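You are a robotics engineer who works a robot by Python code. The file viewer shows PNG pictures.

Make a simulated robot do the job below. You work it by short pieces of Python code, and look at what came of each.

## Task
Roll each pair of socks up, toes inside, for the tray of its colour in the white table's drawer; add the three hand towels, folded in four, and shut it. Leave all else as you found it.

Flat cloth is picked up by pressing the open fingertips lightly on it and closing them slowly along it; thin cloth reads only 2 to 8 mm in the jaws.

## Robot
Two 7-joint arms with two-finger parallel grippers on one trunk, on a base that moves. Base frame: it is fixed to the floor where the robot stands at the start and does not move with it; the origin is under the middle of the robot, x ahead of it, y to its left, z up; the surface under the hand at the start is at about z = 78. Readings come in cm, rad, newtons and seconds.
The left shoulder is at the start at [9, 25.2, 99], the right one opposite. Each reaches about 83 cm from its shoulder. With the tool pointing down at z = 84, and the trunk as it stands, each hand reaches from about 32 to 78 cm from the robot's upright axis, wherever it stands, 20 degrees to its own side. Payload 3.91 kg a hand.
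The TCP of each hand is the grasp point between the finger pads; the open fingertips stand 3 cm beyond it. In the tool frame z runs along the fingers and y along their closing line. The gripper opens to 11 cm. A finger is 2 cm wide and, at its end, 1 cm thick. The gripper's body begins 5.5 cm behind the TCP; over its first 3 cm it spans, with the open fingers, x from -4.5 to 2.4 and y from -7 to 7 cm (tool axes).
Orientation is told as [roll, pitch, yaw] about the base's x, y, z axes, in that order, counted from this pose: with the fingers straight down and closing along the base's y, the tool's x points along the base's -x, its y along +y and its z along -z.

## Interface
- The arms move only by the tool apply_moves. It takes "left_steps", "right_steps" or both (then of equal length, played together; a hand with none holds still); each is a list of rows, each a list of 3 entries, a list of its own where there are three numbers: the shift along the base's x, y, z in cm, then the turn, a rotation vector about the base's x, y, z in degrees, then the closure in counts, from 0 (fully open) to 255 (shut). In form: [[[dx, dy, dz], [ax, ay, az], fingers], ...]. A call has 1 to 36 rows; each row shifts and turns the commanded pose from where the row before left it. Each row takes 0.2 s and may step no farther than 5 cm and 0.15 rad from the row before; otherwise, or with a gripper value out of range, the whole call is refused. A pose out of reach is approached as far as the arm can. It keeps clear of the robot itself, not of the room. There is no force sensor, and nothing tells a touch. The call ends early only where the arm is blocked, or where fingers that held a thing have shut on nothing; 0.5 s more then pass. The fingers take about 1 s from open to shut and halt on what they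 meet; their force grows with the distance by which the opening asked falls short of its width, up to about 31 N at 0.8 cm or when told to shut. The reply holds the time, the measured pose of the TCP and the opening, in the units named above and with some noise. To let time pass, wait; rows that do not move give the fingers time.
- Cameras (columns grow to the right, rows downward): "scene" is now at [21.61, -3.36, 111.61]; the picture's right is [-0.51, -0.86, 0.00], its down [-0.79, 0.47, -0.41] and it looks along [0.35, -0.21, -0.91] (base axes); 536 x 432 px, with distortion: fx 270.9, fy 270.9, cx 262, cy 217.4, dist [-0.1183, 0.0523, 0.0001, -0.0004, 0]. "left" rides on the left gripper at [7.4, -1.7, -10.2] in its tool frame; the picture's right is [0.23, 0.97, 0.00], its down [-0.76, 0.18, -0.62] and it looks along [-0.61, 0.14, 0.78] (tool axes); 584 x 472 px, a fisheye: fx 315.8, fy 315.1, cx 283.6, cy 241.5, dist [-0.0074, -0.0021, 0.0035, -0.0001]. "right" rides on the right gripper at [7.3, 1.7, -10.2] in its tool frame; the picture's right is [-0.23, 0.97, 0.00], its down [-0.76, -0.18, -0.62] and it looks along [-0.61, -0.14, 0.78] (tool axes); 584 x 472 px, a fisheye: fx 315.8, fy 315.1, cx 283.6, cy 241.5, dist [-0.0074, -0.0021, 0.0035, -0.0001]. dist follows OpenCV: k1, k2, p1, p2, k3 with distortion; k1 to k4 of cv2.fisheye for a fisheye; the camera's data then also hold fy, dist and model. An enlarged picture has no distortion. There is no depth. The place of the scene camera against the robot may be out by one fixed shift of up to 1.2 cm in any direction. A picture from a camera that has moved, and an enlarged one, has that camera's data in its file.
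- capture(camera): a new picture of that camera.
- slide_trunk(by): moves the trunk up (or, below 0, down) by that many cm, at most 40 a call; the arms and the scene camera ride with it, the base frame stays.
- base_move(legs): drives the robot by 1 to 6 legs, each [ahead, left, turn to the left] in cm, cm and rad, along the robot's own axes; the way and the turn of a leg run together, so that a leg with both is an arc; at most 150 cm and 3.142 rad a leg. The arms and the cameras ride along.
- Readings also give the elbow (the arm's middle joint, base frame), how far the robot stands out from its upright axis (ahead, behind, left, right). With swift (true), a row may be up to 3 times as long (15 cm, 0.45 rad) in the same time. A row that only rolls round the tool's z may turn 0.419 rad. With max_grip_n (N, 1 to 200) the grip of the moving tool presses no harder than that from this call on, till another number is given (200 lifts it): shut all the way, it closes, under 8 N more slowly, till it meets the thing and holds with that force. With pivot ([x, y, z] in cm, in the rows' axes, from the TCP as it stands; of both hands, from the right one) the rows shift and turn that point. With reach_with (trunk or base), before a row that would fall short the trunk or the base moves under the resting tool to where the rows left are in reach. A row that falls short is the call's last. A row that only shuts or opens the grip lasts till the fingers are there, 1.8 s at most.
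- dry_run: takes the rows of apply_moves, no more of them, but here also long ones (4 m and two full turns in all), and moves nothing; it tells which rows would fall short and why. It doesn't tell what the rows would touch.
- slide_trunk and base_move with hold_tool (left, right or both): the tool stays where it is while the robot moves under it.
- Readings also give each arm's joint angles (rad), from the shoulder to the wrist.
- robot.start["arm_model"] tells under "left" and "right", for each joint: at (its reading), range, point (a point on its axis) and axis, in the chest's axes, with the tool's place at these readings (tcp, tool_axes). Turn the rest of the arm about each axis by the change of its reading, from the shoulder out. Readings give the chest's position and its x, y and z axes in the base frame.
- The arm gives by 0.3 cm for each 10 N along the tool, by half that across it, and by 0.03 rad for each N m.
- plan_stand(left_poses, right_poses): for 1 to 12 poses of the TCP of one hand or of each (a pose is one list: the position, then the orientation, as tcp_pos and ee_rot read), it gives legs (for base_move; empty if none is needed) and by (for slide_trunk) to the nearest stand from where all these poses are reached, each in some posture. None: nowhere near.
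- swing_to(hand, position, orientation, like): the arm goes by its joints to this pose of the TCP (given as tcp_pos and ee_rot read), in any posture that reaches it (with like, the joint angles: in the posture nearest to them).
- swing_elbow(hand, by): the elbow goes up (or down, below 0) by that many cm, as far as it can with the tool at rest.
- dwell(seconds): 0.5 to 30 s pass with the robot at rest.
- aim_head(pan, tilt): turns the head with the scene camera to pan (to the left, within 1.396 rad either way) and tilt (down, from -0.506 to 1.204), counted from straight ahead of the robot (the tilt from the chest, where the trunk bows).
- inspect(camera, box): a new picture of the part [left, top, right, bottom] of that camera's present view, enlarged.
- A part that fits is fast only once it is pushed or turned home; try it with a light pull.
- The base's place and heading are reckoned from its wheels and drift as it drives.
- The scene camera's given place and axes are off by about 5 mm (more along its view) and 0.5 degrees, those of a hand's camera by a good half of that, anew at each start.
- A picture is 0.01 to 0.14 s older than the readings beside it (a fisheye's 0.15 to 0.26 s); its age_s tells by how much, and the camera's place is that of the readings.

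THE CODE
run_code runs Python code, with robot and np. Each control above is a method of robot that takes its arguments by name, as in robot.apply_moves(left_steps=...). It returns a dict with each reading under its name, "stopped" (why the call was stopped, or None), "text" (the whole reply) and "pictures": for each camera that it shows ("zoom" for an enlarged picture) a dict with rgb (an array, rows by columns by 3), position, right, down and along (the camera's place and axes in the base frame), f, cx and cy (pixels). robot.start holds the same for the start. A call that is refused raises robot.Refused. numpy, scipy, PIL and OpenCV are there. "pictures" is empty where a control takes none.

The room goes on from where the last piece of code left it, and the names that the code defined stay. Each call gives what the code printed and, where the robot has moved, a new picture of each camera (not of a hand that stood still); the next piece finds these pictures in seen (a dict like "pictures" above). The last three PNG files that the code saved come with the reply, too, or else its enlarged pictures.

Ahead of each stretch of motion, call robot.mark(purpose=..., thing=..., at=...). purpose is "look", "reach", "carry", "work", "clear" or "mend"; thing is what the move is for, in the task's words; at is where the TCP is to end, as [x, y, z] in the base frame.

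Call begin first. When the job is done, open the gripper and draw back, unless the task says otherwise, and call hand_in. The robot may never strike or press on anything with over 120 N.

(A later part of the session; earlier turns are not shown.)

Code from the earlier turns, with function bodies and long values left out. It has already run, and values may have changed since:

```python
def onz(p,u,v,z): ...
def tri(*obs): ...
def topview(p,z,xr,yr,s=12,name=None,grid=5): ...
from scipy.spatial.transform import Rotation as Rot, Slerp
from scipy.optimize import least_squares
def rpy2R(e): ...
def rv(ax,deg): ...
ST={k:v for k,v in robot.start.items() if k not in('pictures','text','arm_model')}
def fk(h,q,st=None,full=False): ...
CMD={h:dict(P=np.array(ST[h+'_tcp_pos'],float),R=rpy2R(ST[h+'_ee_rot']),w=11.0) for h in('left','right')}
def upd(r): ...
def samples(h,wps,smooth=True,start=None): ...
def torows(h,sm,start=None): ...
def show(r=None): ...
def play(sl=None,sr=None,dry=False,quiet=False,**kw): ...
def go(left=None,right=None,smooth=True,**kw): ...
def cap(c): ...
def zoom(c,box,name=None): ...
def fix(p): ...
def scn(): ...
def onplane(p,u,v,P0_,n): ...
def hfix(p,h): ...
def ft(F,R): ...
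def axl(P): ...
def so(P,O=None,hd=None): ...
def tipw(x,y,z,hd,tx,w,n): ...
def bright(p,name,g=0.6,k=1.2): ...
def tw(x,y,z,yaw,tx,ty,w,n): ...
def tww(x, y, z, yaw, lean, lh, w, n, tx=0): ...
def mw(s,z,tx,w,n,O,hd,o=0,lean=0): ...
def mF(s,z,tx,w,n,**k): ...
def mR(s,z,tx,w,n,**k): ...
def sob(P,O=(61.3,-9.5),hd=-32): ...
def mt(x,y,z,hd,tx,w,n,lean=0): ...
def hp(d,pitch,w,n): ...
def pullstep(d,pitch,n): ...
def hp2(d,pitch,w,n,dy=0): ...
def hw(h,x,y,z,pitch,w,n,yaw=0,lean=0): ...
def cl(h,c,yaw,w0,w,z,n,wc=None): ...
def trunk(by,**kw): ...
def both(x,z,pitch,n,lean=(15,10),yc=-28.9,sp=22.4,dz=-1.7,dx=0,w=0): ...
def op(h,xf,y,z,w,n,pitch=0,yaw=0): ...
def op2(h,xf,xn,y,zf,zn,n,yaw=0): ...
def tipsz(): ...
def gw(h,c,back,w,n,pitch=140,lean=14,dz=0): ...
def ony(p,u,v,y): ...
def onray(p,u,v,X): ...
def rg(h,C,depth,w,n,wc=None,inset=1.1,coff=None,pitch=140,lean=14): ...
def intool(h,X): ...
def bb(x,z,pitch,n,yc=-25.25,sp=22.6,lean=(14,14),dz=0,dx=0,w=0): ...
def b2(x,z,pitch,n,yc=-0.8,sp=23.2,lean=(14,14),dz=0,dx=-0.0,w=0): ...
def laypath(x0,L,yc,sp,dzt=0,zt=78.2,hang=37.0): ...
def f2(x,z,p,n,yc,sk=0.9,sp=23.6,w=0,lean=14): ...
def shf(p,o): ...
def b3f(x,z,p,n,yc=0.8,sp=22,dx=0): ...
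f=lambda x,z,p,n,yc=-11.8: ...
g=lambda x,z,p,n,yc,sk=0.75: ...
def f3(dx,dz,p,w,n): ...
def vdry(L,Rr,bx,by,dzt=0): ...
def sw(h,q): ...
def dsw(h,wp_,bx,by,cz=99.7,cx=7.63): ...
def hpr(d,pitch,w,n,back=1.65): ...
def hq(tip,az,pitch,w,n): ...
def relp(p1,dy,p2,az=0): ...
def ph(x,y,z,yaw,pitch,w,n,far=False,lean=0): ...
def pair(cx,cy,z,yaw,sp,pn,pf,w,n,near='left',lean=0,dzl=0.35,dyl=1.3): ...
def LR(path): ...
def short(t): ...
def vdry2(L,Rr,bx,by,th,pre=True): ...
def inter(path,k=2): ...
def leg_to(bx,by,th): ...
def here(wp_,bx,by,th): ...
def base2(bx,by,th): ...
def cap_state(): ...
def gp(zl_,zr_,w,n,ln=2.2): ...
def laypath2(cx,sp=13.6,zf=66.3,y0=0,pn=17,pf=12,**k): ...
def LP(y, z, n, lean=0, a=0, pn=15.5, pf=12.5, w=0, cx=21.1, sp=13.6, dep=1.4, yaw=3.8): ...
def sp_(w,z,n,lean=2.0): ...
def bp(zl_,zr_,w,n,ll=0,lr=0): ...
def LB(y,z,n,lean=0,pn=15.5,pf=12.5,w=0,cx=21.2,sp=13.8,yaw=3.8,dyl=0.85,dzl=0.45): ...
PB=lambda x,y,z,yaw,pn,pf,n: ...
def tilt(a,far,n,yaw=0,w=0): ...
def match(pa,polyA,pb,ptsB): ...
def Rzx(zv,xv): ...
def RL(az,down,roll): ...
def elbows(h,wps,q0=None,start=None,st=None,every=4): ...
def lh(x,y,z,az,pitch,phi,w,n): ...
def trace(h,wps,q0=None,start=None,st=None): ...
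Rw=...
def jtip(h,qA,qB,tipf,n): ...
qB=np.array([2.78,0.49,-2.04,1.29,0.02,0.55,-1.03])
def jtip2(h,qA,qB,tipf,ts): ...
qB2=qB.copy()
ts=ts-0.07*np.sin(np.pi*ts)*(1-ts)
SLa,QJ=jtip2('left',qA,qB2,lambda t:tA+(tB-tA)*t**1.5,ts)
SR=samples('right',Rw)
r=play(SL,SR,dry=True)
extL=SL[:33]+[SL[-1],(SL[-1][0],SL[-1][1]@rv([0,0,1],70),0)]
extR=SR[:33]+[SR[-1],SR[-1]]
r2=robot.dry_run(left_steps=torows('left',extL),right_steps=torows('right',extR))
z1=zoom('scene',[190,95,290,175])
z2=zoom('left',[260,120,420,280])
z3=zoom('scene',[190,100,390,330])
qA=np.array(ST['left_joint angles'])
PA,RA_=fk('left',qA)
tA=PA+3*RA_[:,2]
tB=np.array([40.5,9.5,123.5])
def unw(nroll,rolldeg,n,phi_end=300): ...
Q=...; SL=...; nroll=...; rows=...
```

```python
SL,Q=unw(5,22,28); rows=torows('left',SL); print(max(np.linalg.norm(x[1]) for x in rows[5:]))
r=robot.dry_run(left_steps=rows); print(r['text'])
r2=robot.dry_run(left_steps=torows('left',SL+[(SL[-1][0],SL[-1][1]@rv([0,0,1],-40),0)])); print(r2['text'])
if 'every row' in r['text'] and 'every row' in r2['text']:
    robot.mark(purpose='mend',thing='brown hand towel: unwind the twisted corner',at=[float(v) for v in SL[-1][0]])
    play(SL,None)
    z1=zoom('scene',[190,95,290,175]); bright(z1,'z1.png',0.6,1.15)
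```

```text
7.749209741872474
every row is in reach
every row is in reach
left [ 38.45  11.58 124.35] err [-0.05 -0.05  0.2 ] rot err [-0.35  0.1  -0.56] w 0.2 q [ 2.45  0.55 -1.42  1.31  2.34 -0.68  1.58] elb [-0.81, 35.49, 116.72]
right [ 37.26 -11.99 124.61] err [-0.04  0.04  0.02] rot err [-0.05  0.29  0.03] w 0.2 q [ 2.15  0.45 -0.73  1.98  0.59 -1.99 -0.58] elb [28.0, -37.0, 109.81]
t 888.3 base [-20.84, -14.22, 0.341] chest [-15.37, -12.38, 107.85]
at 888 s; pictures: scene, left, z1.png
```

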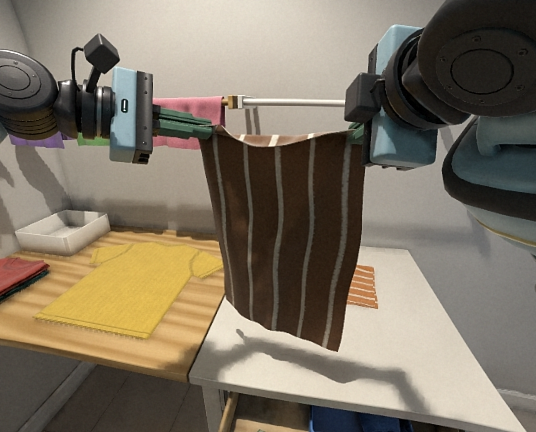

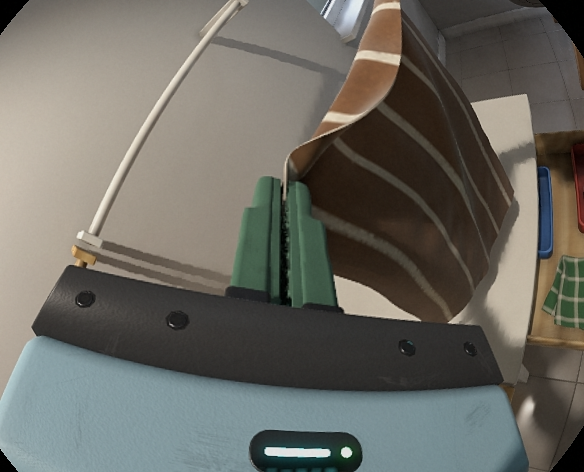

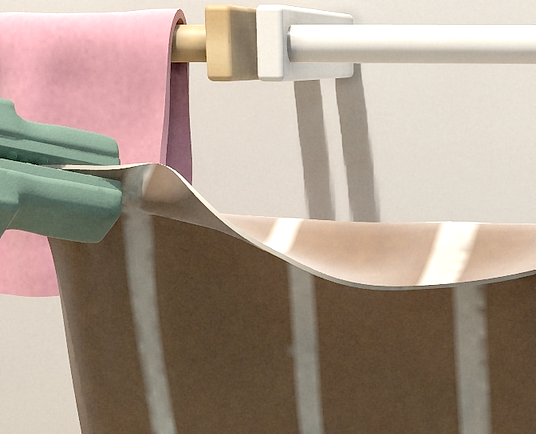

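```python
ps=scn(); pl=hfix(cap('left'),'left'); pr=hfix(cap('right'),'right')
zs=fix(zoom('scene',[200,260,360,370])); bright(zs,'z1.png',0.7,1.05)
zl=hfix(zoom('left',[400,150,560,350]),'left'); bright(zl,'z2.png',0.7,1.05)
bright(pr,'r.png',0.7,1.05)
print(tri((ps,227,300),(pl,450,320)),tri((ps,338,351),(pl,514,193)))
tipsz()
```

```text
(array([42.32,  8.87, 91.4 ]), [0.05, 0.05]) (array([ 37.65, -12.74,  87.73]), [0.55, 0.55])
left [ 40.38   9.4  123.62] [ 40.48   9.44 123.79]
right [ 39.92 -11.26 123.41] [ 39.99 -11.26 123.6 ]
at 891 s; pictures: z1.png, z2.png, r.png
```

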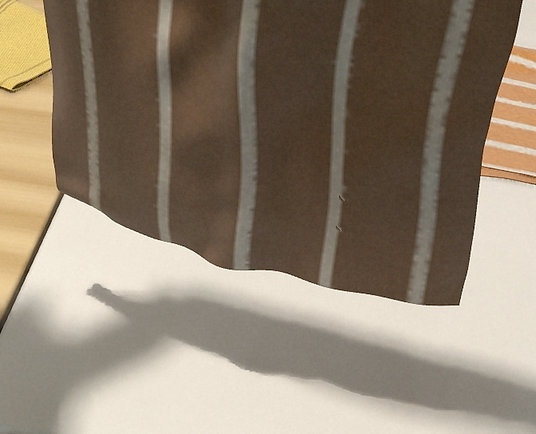

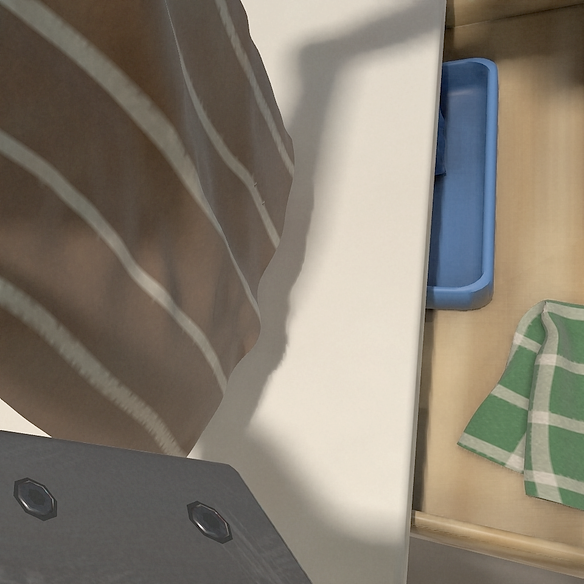

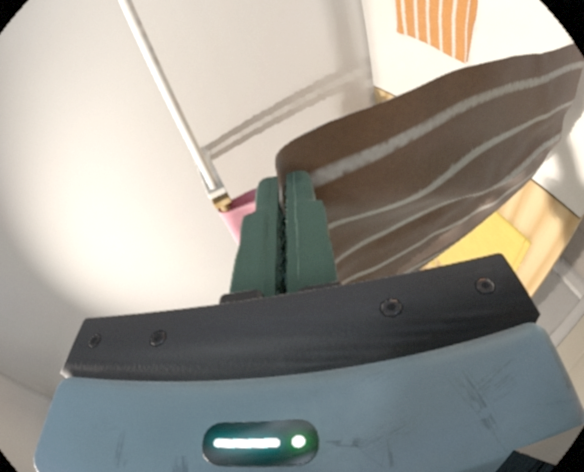

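```python
for a_,b_ in zip([(97,208),(165,241),(245,270),(325,287),(415,303),(459,305)],[(183,453),(226,390),(259,315),(278,243),(293,185),(294,162)]):
    X,e=tri((zs,*a_),(zl,*b_)); print(X.round(1),e)
x0=39.0
def LF(xl,z,az,dn,phi,pit,n,yl=9.3,yr=-13.0,dxr=0,dzr=0,w=0): return lh(xl,yl,z,az,dn,phi,w,n),hw('right',xl+dxr,yr,z+dzr,pit,w,n,0,14)
path=[LF(37,116.5,-48,15,300,66,5),LF(42,112.5,-46,17,300,66,4),LF(50,105,-42,20,300,64,5),LF(56.5,98.3,-38,24,300,60,5),LF(55,95,-44,30,295,58,3),LF(50.4,90,-58,38,288,55,4),LF(45.4,84.3,-72,44,280,50,4),LF(42.5,80.7,-80,48,274,46,3),LF(40.5,79.1,-84,50,270,44,2)]
Lw,Rw=LR(path)
b=ST['robot x, y, heading']
print('here',vdry2(Lw,Rw,b[0],b[1],np.degrees(b[2])))
for bb in((-16,-12,19.5),(-15,-8,10),(-14,-5,0)): print(bb,vdry2(Lw,Rw,*bb))
print(robot.dry_run(left_steps=torows('left',[(p,R,w) for p,R,w,n in Lw[:4]]))['text'])
print(robot.dry_run(left_steps=torows('left',[(p,R,w) for p,R,w,n in Lw]))['text'])
```

```text
[41.   8.4 88.8] [0.18, 0.18]
[40.   3.9 88.1] [0.35, 0.35]
[39.4 -1.  87.8] [0.36, 0.36]
[39.2 -5.7 87.9] [0.32, 0.32]
[ 39.5 -10.3  87.3] [0.71, 0.71]
[ 39.9 -12.5  87. ] [1.02, 1.02]
here left : row 5, 6, 7 (row 5: the arm is stretched; short by 0.4 cm and 0.017 rad
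(-16, -12, 19.5) OK
(-15, -8, 10) OK
(-14, -5, 0) OK
every row is in reach
left hand would fall short: row 5, 6, 7 (row 5: the arm is stretched; short by 0.4 cm and 0.017 rad; another posture of the arm reaches the last pose; with reach_with the robot looks for a place from which the rows are in reach)
at 891 s; pictures: scene
```

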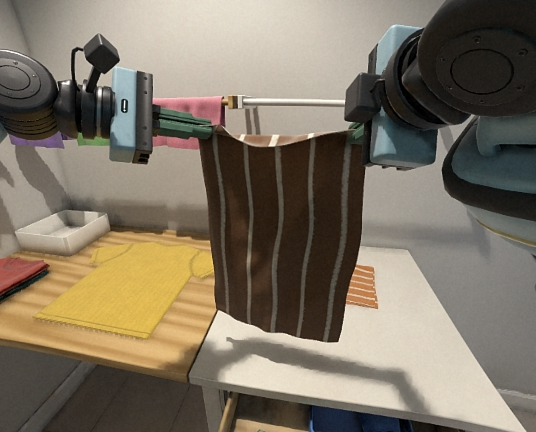

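```python
robot.mark(purpose='work',thing='brown hand towel: lay it down for the first fold',at=[38.5,11.6,117.4])
trunk(-7); show(); tipsz()
path=[LF(37,115.6,-48,15,300,66,3),LF(41.5,112.3,-46,17,300,66,4),LF(49.5,104.8,-42,20,300,64,5),LF(56,98,-38,24,300,60,5),LF(55,94.6,-44,30,295,58,3),LF(50.4,89.6,-58,38,288,55,4),LF(45.4,84.3,-72,44,280,50,4),LF(42.5,80.7,-80,48,274,46,3),LF(40.5,79.1,-84,50,270,44,2)]
Lw,Rw=LR(path); r=go(Lw,Rw,dry=True); e=elbows('left',Lw); e=elbows('right',Rw)
```

```text
trunk None [-14.27, -11.99, 101.47] [0.7657, 0.2748, -0.5816] [68.0, 32.0, 44.0, 46.0] [-26.2, 25.2]
left [ 38.42  11.53 117.42] err [0. 0. 0.] rot err [0. 0. 0.] w 0.2 q [ 2.12  0.39 -0.71  1.38  1.65 -1.06  1.85] elb [4.91, 33.11, 100.3]
right [ 37.22 -12.07 117.71] err [0. 0. 0.] rot err [0. 0. 0.] w 0.2 q [ 2.21  0.46 -0.73  2.02  0.6  -2.01 -0.55] elb [29.01, -36.89, 103.09]
t 892.6 base [-20.84, -14.22, 0.341] chest [-14.27, -11.99, 101.47]
left [ 40.35   9.36 116.68] [ 40.46   9.4  116.85]
right [ 39.87 -11.34 116.51] [ 39.95 -11.34 116.7 ]
left rows 33 max step 2.32 max deg 5.26
right rows 33 max step 2.35 max deg 1.33
every row is in reach
left elbow lowest [ 8.4 25.5 92.5] row 32 end [ 8.4 25.5 92.5] q [ 1.9   0.15 -0.95  0.79  1.63 -1.54  0.3 ]
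right elbow lowest [ 23.8 -48.4  87.8] row 32 end [ 23.8 -48.4  87.8] q [ 1.62  0.8  -1.11  2.19  0.52 -1.53 -0.15]
at 893 s; pictures: scene, right, left
```

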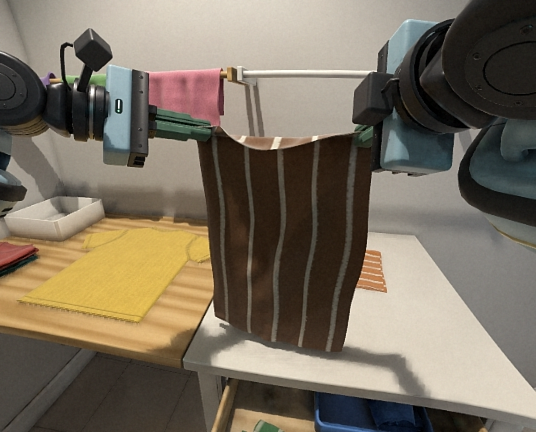

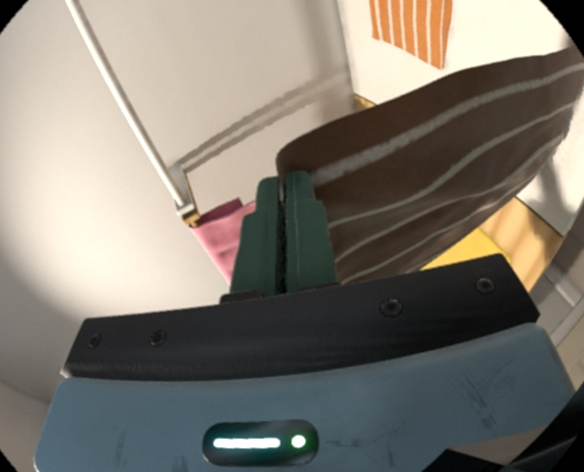

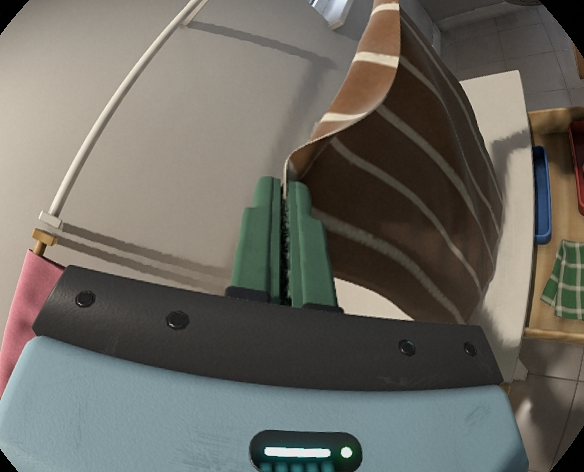

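```python
robot.mark(purpose='work',thing='brown hand towel: first fold',at=[53.8,11,99.2])
Lw,Rw=LR(path[:4]); go(Lw,Rw); tipsz()
r=robot.aim_head(pan=0.0,tilt=0.55); upd(r)
ps=scn(); topview(ps,78.3,(28,68),(-22,18),14,'t.png')
```

```text
left [53.79 10.87 99.07] err [-0.05 -0.12 -0.15] rot err [-0.12 -0.17 -0.14] w 0.2 q [ 2.07  0.04 -0.82  0.68  1.52 -0.92  1.43] elb [10.39, 22.83, 98.41]
right [ 53.47 -13.57  99.37] err [-0.01  0.16 -0.09] rot err [-0.09 -0.19  0.18] w 0.2 q [ 2.01  0.72 -1.07  1.75  0.61 -1.34 -0.48] elb [27.51, -45.01, 96.91]
t 896.9 base [-20.84, -14.22, 0.341] chest [-14.26, -11.98, 101.51]
left [55.89  9.16 97.78] [56.01  9.19 97.94]
right [ 55.94 -12.84  97.83] [ 56.04 -12.84  98.01]
at 898 s; pictures: scene, right, left, t.png
```

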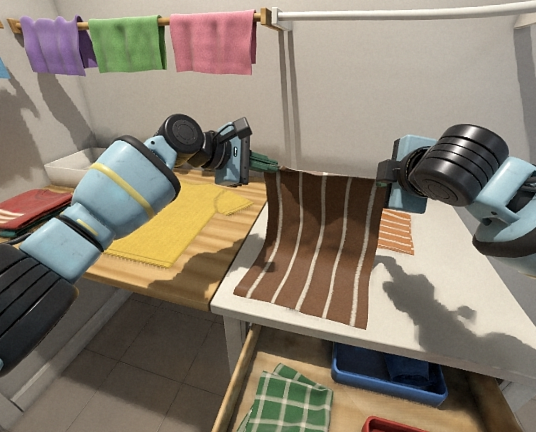

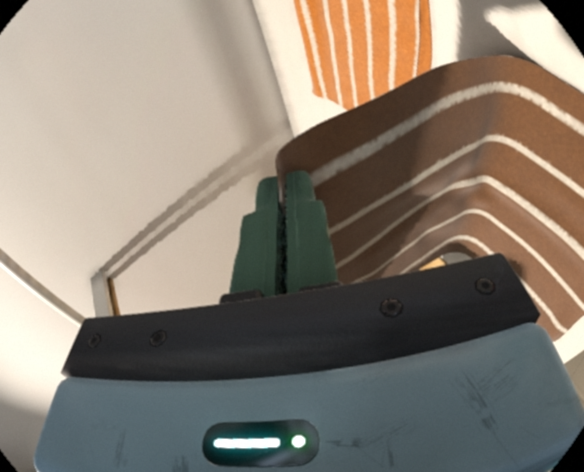

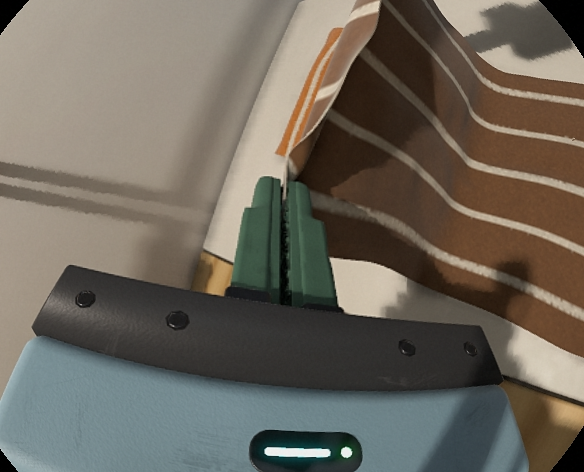

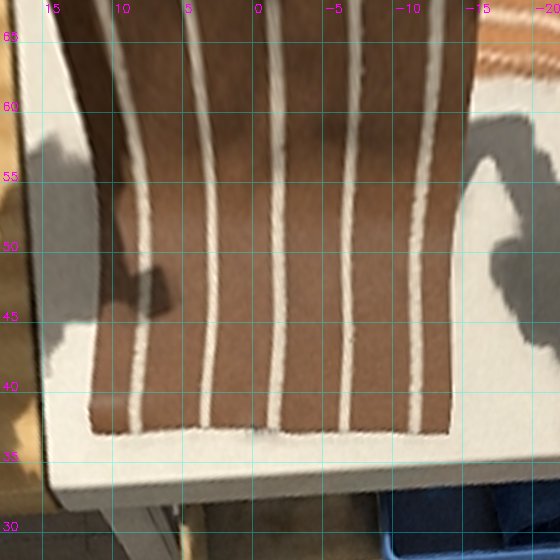

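```python
path=[LF(54.8,94.4,-44,30,295,58,3,9.3,-13.2,0.4),LF(49.5,89.3,-58,38,288,55,4,9.35,-13.25,0.8),LF(44.3,84.2,-72,44,280,50,4,9.4,-13.3,1.2),LF(41.0,80.9,-82,48,273,46,4,9.4,-13.3,1.5,-0.3)]
Lw,Rw=LR(path); r=go(Lw,Rw,dry=True)
if 'every row' in r['text']:
    robot.mark(purpose='work',thing='brown hand towel: first fold',at=[float(v) for v in Lw[-1][0]])
    go(Lw,Rw); tipsz()
    ps=scn(); topview(ps,78.3,(28,68),(-22,18),14,'t.png')
    zs=fix(zoom('scene',[215,255,295,319])); bright(zs,'z1.png',0.7,1.05)
    zs2=fix(zoom('scene',[330,280,410,344])); bright(zs2,'z2.png',0.7,1.05)
```

```text
left rows 15 max step 1.84 max deg 5.26
right rows 15 max step 1.92 max deg 1.25
every row is in reach
left [40.74 11.24 83.02] err [ 0.02 -0.15 -0.11] rot err [-0.3  -0.17 -0.14] w 0.2 q [ 1.91  0.15 -0.93  0.79  1.64 -1.53  0.38] elb [8.4, 25.71, 92.91]
right [ 40.4  -13.83  82.55] err [-0.01  0.2  -0.07] rot err [ 0.14 -0.09  0.42] w 0.2 q [ 1.71  0.82 -1.17  2.15  0.54 -1.47 -0.14] elb [24.4, -48.81, 89.99]
t 901.5 base [-20.84, -14.22, 0.341] chest [-14.26, -12.02, 101.52]
left [41.01  9.31 80.73] [41.04  9.17 80.87]
right [ 42.42 -13.08  80.46] [ 42.56 -13.08  80.61]
at 901 s; pictures: scene, right, left, t.png, z1.png, z2.png
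```

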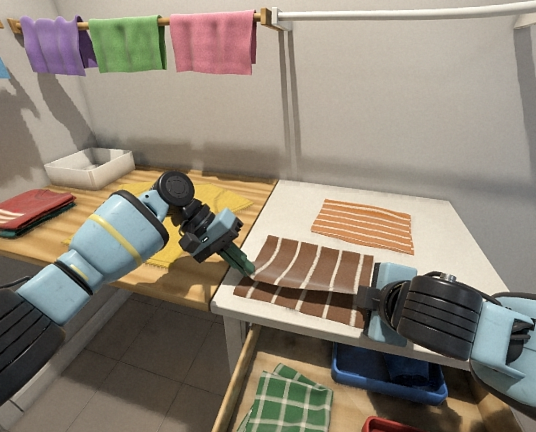

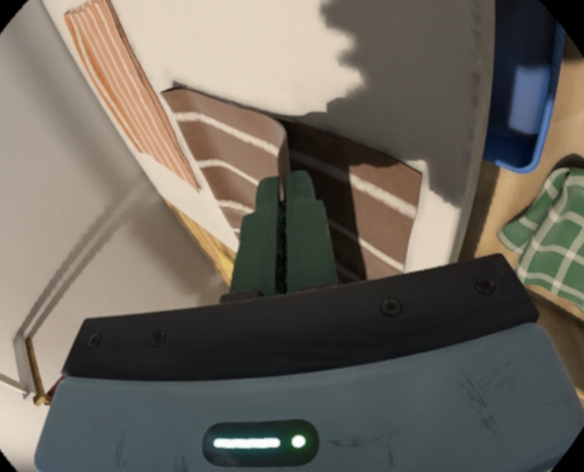

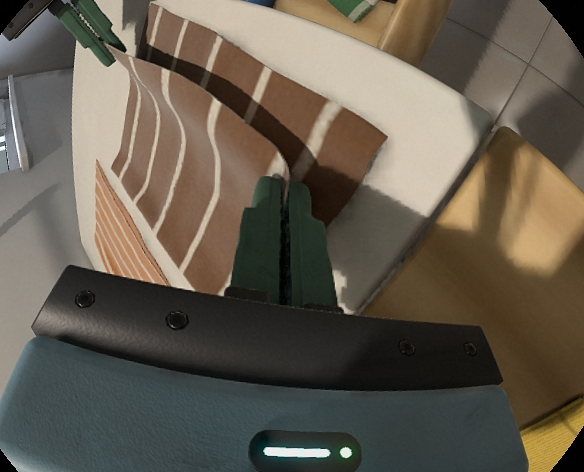

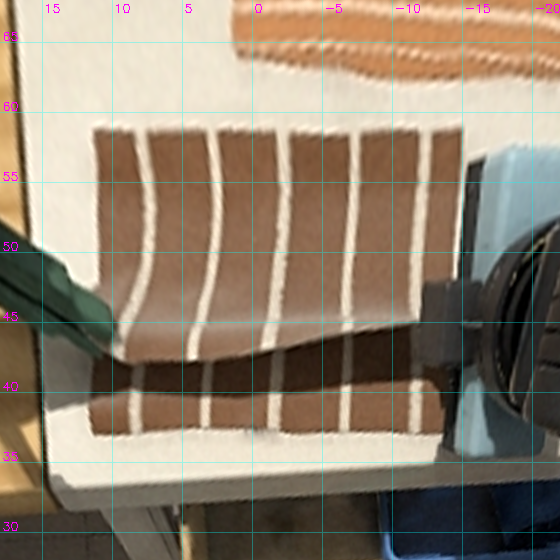

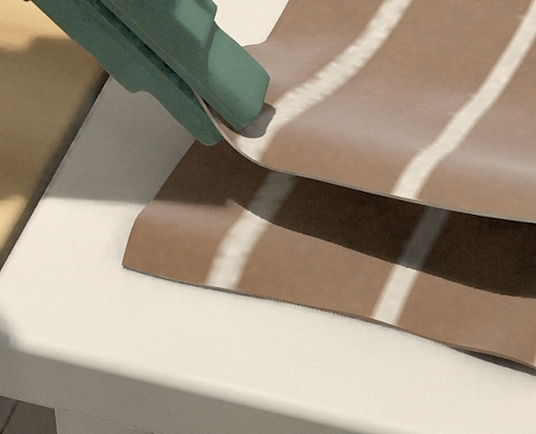

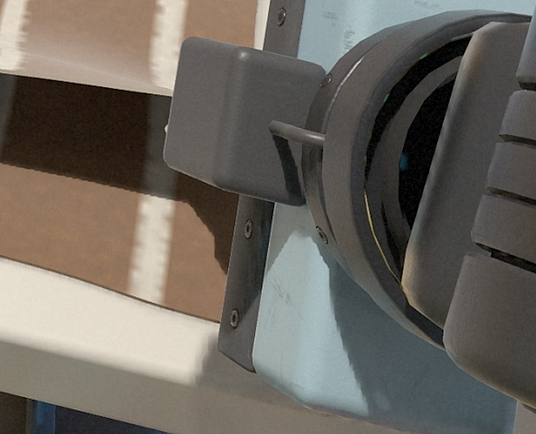

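```python
pl=hfix(cap('left'),'left'); pr=hfix(cap('right'),'right')
zl=hfix(zoom('left',[240,80,400,240]),'left'); bright(zl,'z1.png',0.7,1.05)
zl2=hfix(zoom('left',[70,0,190,120]),'left'); bright(zl2,'z2.png',0.7,1.05)
zr=hfix(zoom('right',[250,90,440,280]),'right'); bright(zr,'z3.png',0.6,1.1)
print('lower L corner',onz(pl,388,137,78.3),'stripe1',onz(pl,333,103,78.3),'stripe3',onz(pl,218,39,78.3))
print('lower R corner',onz(pr,421,174,78.3),onz(pr,415,215,78.3))
print('upper stripe1 end',tri((pl,281,163),(zs,258,160)))
```

```text
lower L corner [36.05 11.42 78.3 ] stripe1 [36.26  8.18 78.3 ] stripe3 [36.48 -1.67 78.3 ]
lower R corner [ 36.78 -15.29  78.3 ] [ 36.8  -12.88  78.3 ]
upper stripe1 end (array([39.86,  8.16, 80.44]), [0.28, 0.28])
at 901 s; pictures: z1.png, z2.png, z3.png
```

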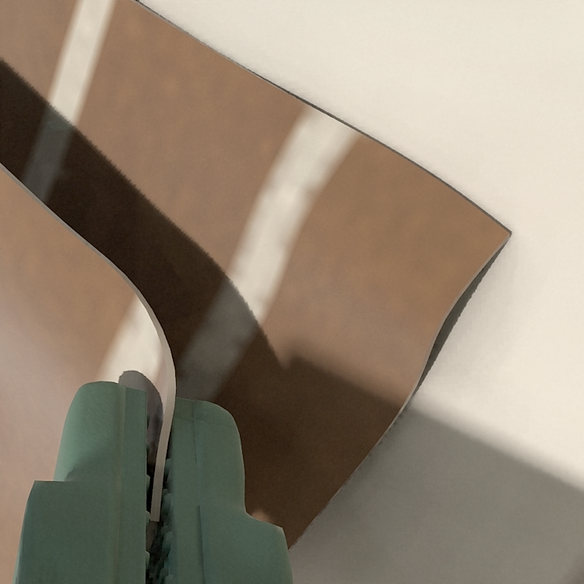

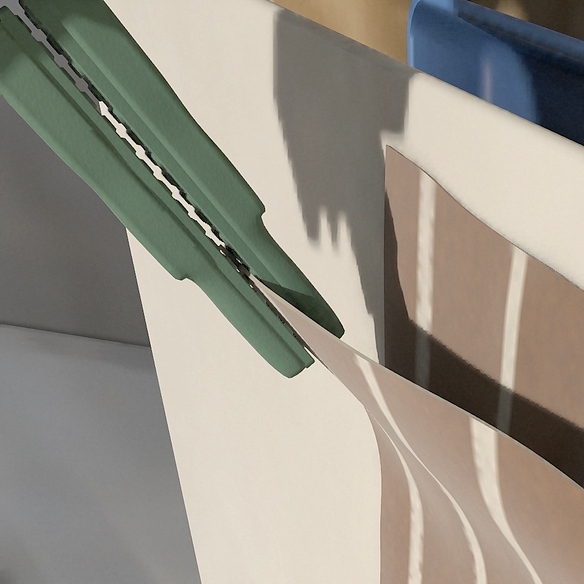

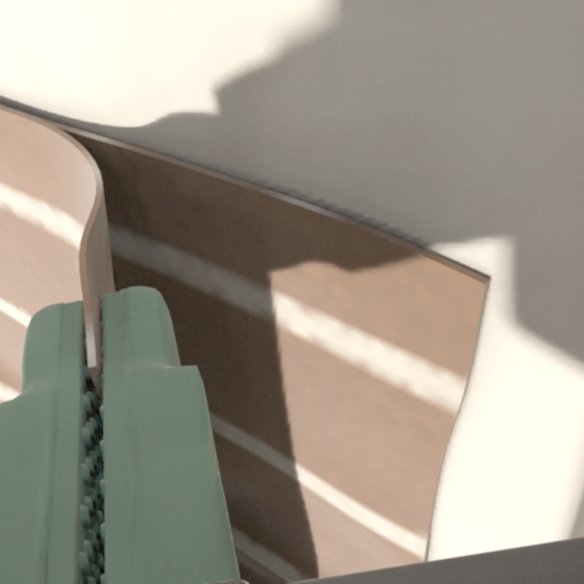

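```python
Rr_=rpy2R(ST['right_ee_rot']);Pr_=np.array(ST['right_tcp_pos'])
zl2s=shf(zl2,np.array([0.3,-1.2,-0.35]))
X,e=tri((zl2s,248,270),(zr,95,365)); print('corner',X,e,intool('right',X))
T,e=tri((zl2s,322,362),(zr,92,298)); print('tip edge',T,e,intool('right',T))
for xt in (0.5,1.0):
    print(xt,intool('right',onplane(zr,95,365,Pr_+xt*Rr_[:,0],Rr_[:,0])),intool('right',onplane(zr,92,298,Pr_+xt*Rr_[:,0],Rr_[:,0])))
Rl_=rpy2R(ST['left_ee_rot']);Pl_=np.array(ST['left_tcp_pos'])
print('left',intool('left',onplane(zl,154,520,Pl_+1.0*Rl_[:,0],Rl_[:,0])),intool('left',onplane(zl,168,398,Pl_+1.0*Rl_[:,0],Rl_[:,0])))
print('R lower corner from left cam',onz(zl2,387,146,78.4))
```

```text
corner [ 40.47 -14.98  81.82] [0.25, 0.25] [ 1.26  0.48 -2.75]
tip edge [ 42.26 -14.22  80.26] [0.23, 0.23] [ 1.1   0.36 -0.26]
0.5 [ 0.5   0.04 -1.45] [ 0.5  -0.01  1.  ]
1.0 [ 1.    0.16 -2.3 ] [ 1.    0.11 -0.03]
left [ 1.    0.05 -3.09] [1.   0.27 0.15]
R lower corner from left cam [ 36.03 -13.09  78.4 ]
at 901 s; pictures: none, as the robot has not moved
```

```python
Lf=lh(38.8,9.35,79.25,-85,50,270,0,3); Rf=hw('right',40.6,-13.45,78.9,44,0,3,0,14)
def back(wp,d,up,w,n): p,R,_,_=wp; return (p-d*R[:,2]+np.array([0,0,up]),R,w,n)
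Lw=[Lf,back(Lf,0.2,0.4,1.5,3),back(Lf,0.4,0.4,1.6,1),back(Lf,4.5,0.6,1.6,3)]
Rw=[Rf,back(Rf,0.2,0.4,1.5,3),back(Rf,0.4,0.4,1.6,1),back(Rf,4.5,0.6,1.6,3)]
Ln=ph(36.6,-1.4,84.5,0,22,4.8,12); Rn_=ph(54.5,-2.8,85.5,0,18,4.8,12,far=True)
Lmid=(ft([37.3,8,86],Slerp([0,1],Rot.from_matrix([Lf[1],Ln[1]]))(0.35).as_matrix()),Slerp([0,1],Rot.from_matrix([Lf[1],Ln[1]]))(0.35).as_matrix(),2.5,5)
Rm_=Slerp([0,1],Rot.from_matrix([Rf[1],Rn_[1]]))(0.33).as_matrix(); Rmid=(ft([44,-12,86.5],Rm_),Rm_,2.5,5)
Lw2=[Lmid,Ln[:3]+(10,)]; Rw2=[Rmid,Rn_[:3]+(10,)]
r=go(Lw+Lw2,Rw+Rw2,dry=True); e=elbows('left',Lw+Lw2); e=elbows('right',Rw+Rw2)
Lp_=ph(37.0,-1.4,78.3,0,22,4.8,4); Rp_=ph(55.3,-2.8,77.8,0,18,4.8,4,far=True)
r=go(Lw+Lw2+[Lp_],Rw+Rw2+[Rp_],dry=True); e=elbows('right',Rw+Rw2+[Rp_])
```

```text
left rows 25 max step 1.84 max deg 3.14
right rows 25 max step 2.1 max deg 6.07
every row is in reach
left elbow lowest [ 7.3 27.1 91.4] row 2 end [10.4 22.6 97.6] q [ 2.08  0.06 -1.3   1.46  1.11 -1.62  0.98]
right elbow lowest [ 24.  -49.2  89.3] row 2 end [ 27.9 -26.  101.9] q [ 2.22  0.15 -1.37  0.78  1.19 -1.55 -2.2 ]
left rows 29 max step 2.02 max deg 3.14
right rows 29 max step 2.56 max deg 6.07
every row is in reach
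right elbow lowest [ 24.  -49.2  89.3] row 2 end [ 27.7 -25.6  98. ] q [ 2.11  0.14 -1.4   0.73  1.15 -1.42 -2.2 ]
at 901 s; pictures: scene
```

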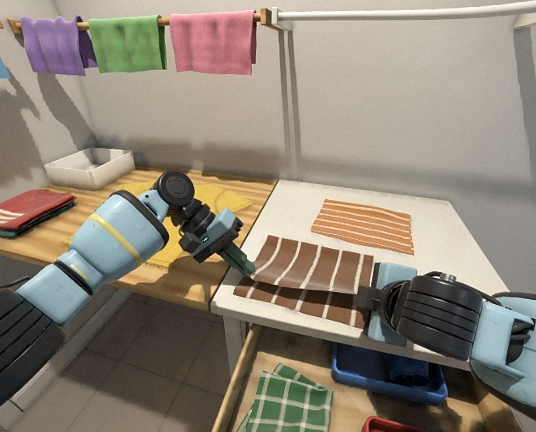

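```python
robot.mark(purpose='work',thing='brown hand towel: set the corners down and let go',at=[float(v) for v in Lw[-1][0]])
go(Lw,Rw)
ps=scn(); topview(ps,78.3,(28,68),(-22,18),14,'t.png')
```

```text
left [38.37 14.23 85.48] err [-0.01  0.08 -0.12] rot err [-0.2  -0.3  -0.19] w 1.51 q [ 1.94  0.25 -0.94  0.9   1.69 -1.61  0.35] elb [7.09, 28.6, 93.7]
right [ 35.63 -15.11  84.64] err [ 0.09  0.15 -0.09] rot err [-0.07 -0.24  0.23] w 1.51 q [ 1.72  0.85 -1.13  2.32  0.61 -1.61 -0.08] elb [24.2, -49.7, 90.51]
t 904.4 base [-20.84, -14.22, 0.341] chest [-14.26, -11.99, 101.43]
at 904 s; pictures: scene, right, left, t.png
```

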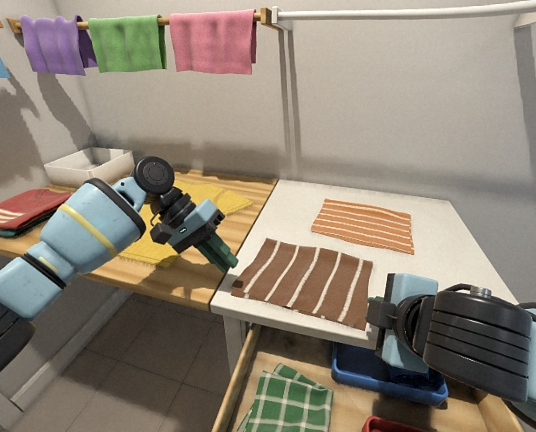

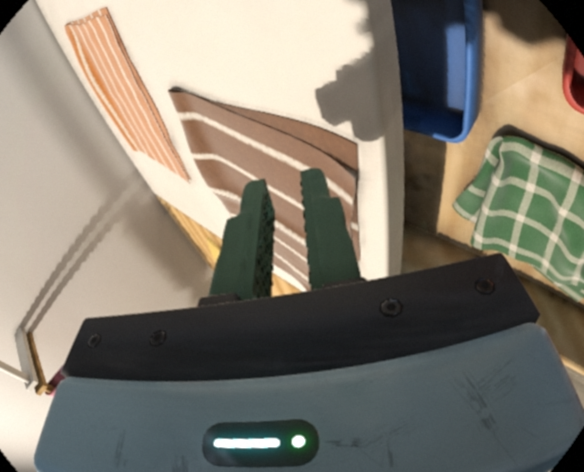

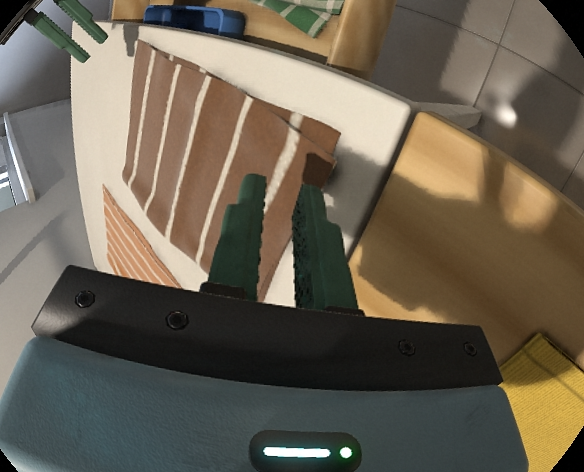

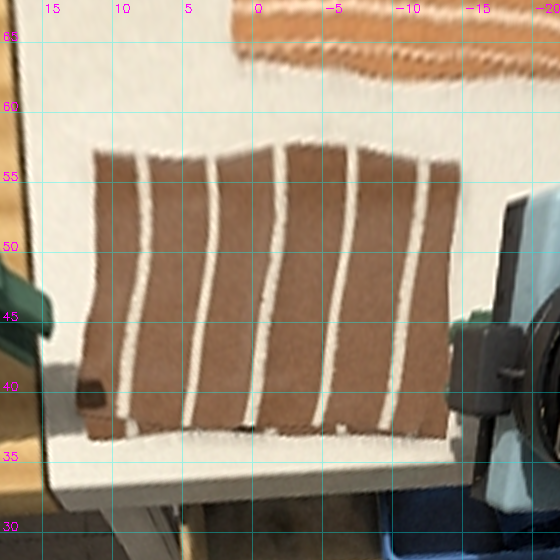

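```python
zs=fix(zoom('scene',[245,265,345,345])); bright(zs,'z1.png',0.7,1.05)
topview(zs,78.4,(33,45),(-9,7),40,'t.png',grid=1)
zl=hfix(zoom('left',[150,30,290,170]),'left'); bright(zl,'z2.png',0.7,1.05)
```

```text
at 904 s; pictures: z1.png, t.png, z2.png
```

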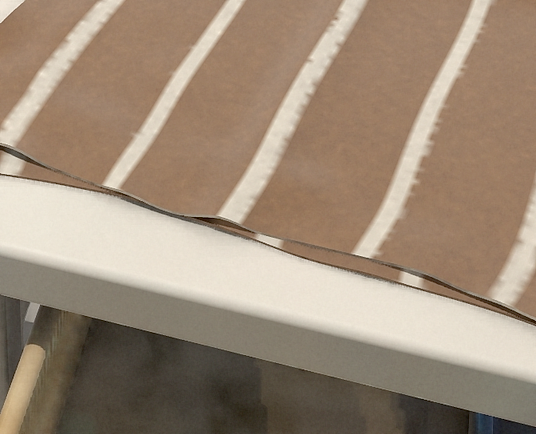

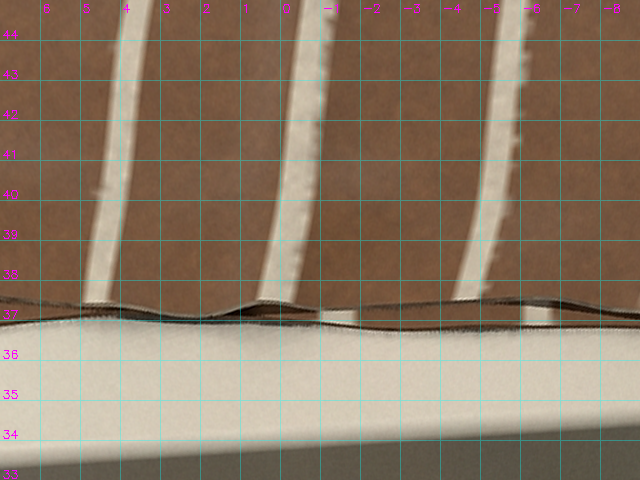

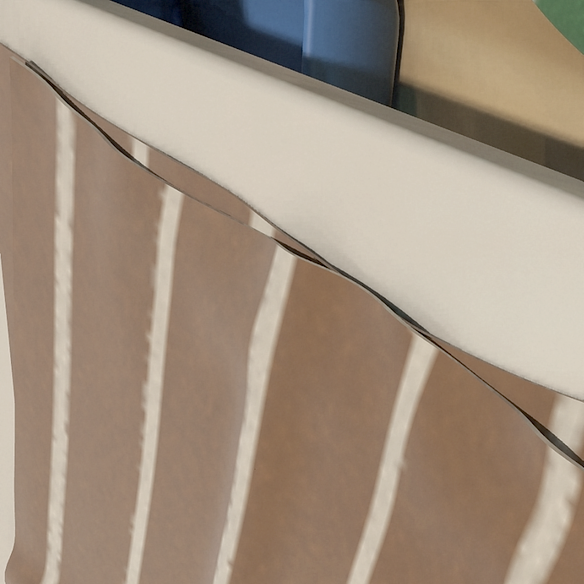

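```python
Ln=ph(36.6,-0.9,81.0,-3,22,4.8,12); Rn_=ph(52.3,-3.0,82.5,-3,18,4.8,12,far=True)
Rl_m=Slerp([0,1],Rot.from_matrix([CMD['left']['R'],Ln[1]]))(0.4).as_matrix(); Lmid=(ft([37.0,6,85.5],Rl_m),Rl_m,2.8,5)
Rm_=Slerp([0,1],Rot.from_matrix([CMD['right']['R'],Rn_[1]]))(0.36).as_matrix(); Rmid=(ft([44,-11,85.5],Rm_),Rm_,2.8,5)
Lw=[Lmid,Ln[:3]+(10,),(None,None,None,9)]
Rw=[Rmid,Rn_[:3]+(9,),ph(52.5,-3.05,78.9,-3,18,4.8,3,far=True),ph(52.5,-3.05,77.95,-3,18,4.8,3,far=True),ph(53.9,-3.15,77.95,-3,18,4.8,4,far=True)]
r=go(Lw,Rw,dry=True); e=elbows('right',Rw)
if 'every row' in r['text']:
    robot.mark(purpose='reach',thing='brown hand towel: middle line for the second fold',at=[float(v) for v in Rw[-1][0]])
    go(Lw,Rw); tipsz()
    ps=scn(); topview(ps,78.3,(28,68),(-22,18),14,'t.png')
    zl=hfix(zoom('left',[170,60,400,290]),'left'); bright(zl,'z2.png',0.7,1.05)
```

```text
left rows 24 max step 1.82 max deg 3.58
right rows 24 max step 1.9 max deg 6.36
every row is in reach
right elbow lowest [ 24.8 -49.2  91.6] row 0 end [ 28.1 -27.1  97.7] q [ 2.1   0.19 -1.41  0.86  1.13 -1.47 -2.08]
left [35.51 -0.78 83.73] err [ 0.03  0.06 -0.05] rot err [-0.01 -0.12 -0.32] w 4.82 q [ 2.04  0.09 -1.34  1.49  1.08 -1.54  0.93] elb [9.79, 23.7, 95.81]
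right [53.04 -2.97 80.82] err [0.07 0.13 0.02] rot err [0.   0.01 0.39] w 4.63 q [ 2.09  0.18 -1.38  0.85  1.11 -1.48 -2.1 ] elb [28.0, -26.8, 97.51]
t 909.6 base [-20.84, -14.22, 0.341] chest [-14.29, -11.98, 101.49]
left [36.78  1.56 80.95] [36.5  -3.25 80.95]
right [53.86 -5.32 77.97] [54.07 -0.7  77.97]
at 910 s; pictures: scene, right, left, t.png, z2.png
```

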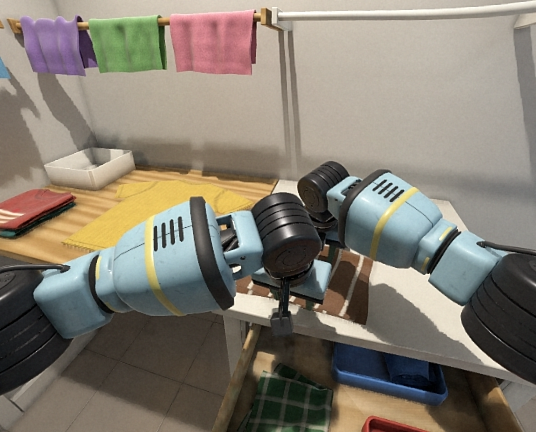

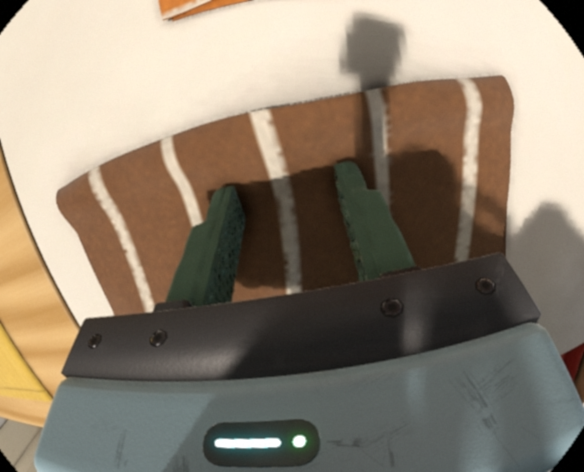

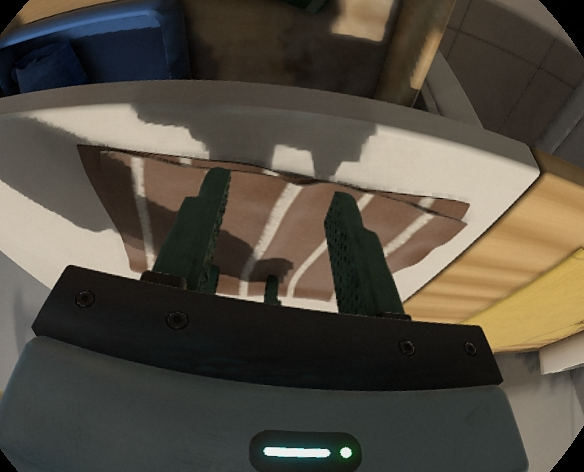

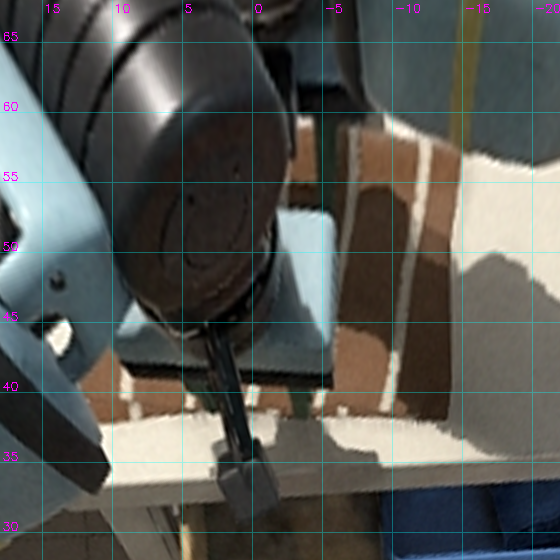

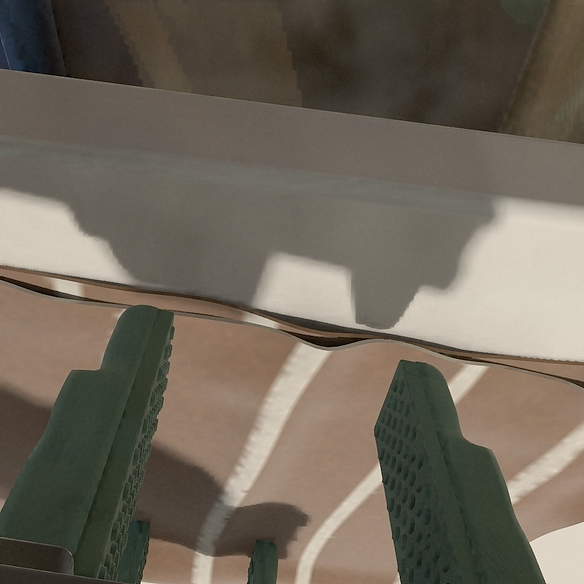

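```python
for nm,(u,v),z in (('lower stripe end',(258,312),78.6),('upper stripe end',(313,347),79.0),('upper hem at R finger',(120,305),78.8),('lower hem',(120,288),78.6),('upper hem at L finger',(385,340),78.9),('lower hem',(385,333),78.7)):
    print(nm,onz(zl,u,v,z).round(2))
pr=hfix(cap('right'),'right')
print('far: stripe',onz(pr,281,180,78.1),'fold',onz(pr,260,111,78.3),'L',onz(pr,58,195,78.1),'R',onz(pr,507,78,78.1))
topview(zl,78.8,(33,43),(-7,5),50,'t.png',grid=1)
```

```text
lower stripe end [37.06 -1.47 78.6 ]
upper stripe end [37.54  0.03 79.  ]
upper hem at R finger [37.42 -4.82 78.8 ]
lower hem [37.05 -4.84 78.6 ]
upper hem at L finger [36.94  1.73 78.9 ]
lower hem [36.92  1.72 78.7 ]
far: stripe [54.71 -2.97 78.1 ] fold [58.11 -2.93 78.3 ] L [57.9  10.46 78.1 ] R [ 57.68 -15.78  78.1 ]
at 910 s; pictures: t.png
```

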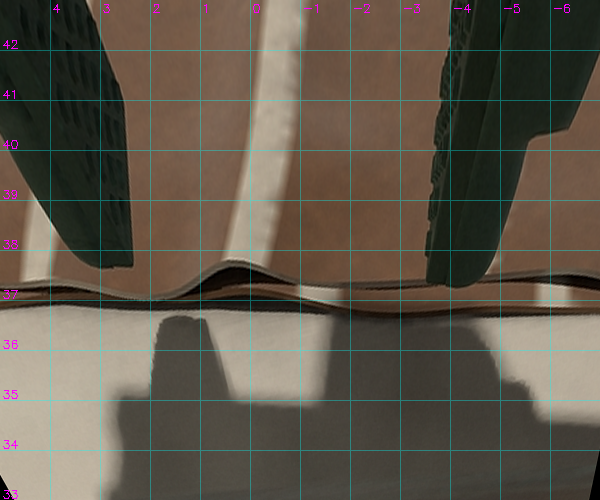

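```python
Lq=lambda z,w,n:ph(38.35,-0.45,z,-3,22,w,n)
Rq_=lambda z,w,n:ph(53.9,-3.15,z,-3,18,w,n,far=True)
robot.mark(purpose='reach',thing='brown hand towel: pinch both layers on the middle line',at=[float(v) for v in Lq(78.45,0,1)[0]])
go([Lq(79.4,4.8,3),Lq(78.45,4.8,3),Lq(78.45,4.8,1)],[Rq_(77.95,4.8,3),Rq_(77.9,4.8,3),Rq_(77.9,4.8,1)]); tipsz()
zl=hfix(zoom('left',[170,90,400,320]),'left'); bright(zl,'z2.png',0.6,1.15)
```

```text
left [37.21 -0.36 81.21] err [-0.02  0.03 -0.02] rot err [-0.01 -0.23 -0.38] w 4.82 q [ 2.    0.07 -1.36  1.4   1.05 -1.48  0.87] elb [9.89, 23.01, 94.61]
right [53.05 -2.97 80.82] err [0.08 0.13 0.07] rot err [0.   0.01 0.39] w 4.63 q [ 2.09  0.18 -1.38  0.85  1.11 -1.48 -2.1 ] elb [28.02, -26.9, 97.51]
t 911.0 base [-20.84, -14.22, 0.341] chest [-14.3, -11.98, 101.49]
left [38.49  1.98 78.43] [38.2  -2.83 78.43]
right [53.87 -5.32 77.97] [54.08 -0.7  77.97]
at 911 s; pictures: scene, left, z2.png
```

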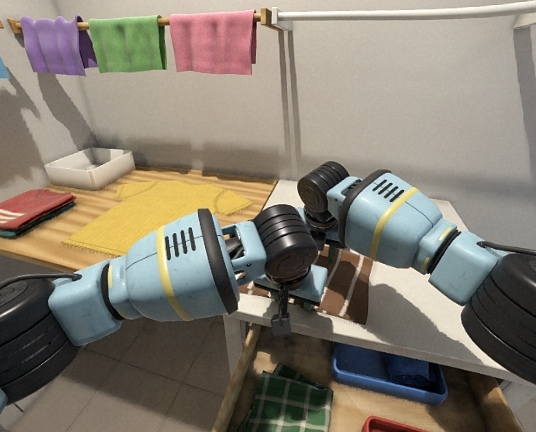

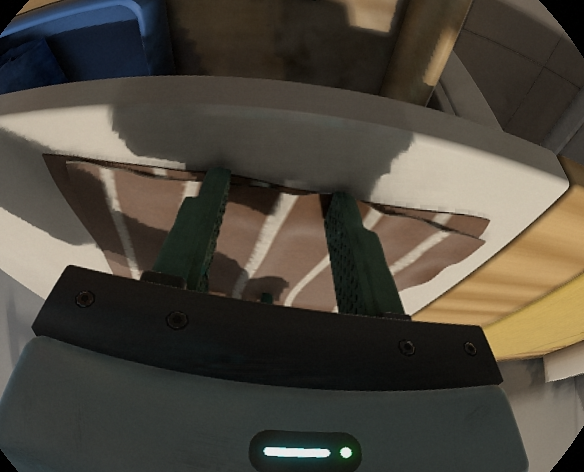

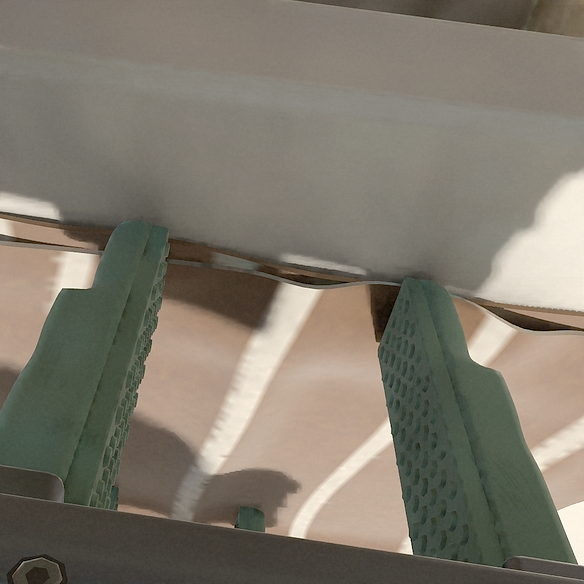

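```python
Lq=lambda z,w,n,x=38.55:ph(x,-0.45,z,-3,22,w,n)
robot.mark(purpose='work',thing='brown hand towel: pinch both layers on the middle line',at=[float(v) for v in Lq(78.2,0,1)[0]])
go([Lq(78.42,4.8,1),Lq(78.2,4.8,2),Lq(78.2,4.8,1),Lq(78.2,2.4,6)],[Rq_(77.9,4.8,1),Rq_(77.87,4.8,2),Rq_(77.87,4.8,1),Rq_(77.87,2.4,6)]); tipsz()
zl=hfix(zoom('left',[190,110,380,300]),'left'); bright(zl,'z2.png',0.6,1.15)
```

```text
left [37.42 -0.32 81.15] err [-0.01  0.07  0.17] rot err [ 0.36 -0.14 -0.06] w 2.39 q [ 2.    0.07 -1.36  1.39  1.04 -1.49  0.87] elb [9.99, 22.8, 94.6]
right [53.07 -2.9  80.82] err [0.1 0.2 0.1] rot err [0.   0.01 0.22] w 2.39 q [ 2.09  0.17 -1.38  0.84  1.11 -1.47 -2.1 ] elb [27.99, -26.7, 97.5]
t 914.3 base [-20.84, -14.22, 0.341] chest [-14.33, -11.99, 101.49]
left [38.61  0.83 78.38] [38.49 -1.56 78.36]
right [53.94 -4.14 77.97] [54.05 -1.75 77.97]
at 914 s; pictures: scene, right, left, z2.png
```

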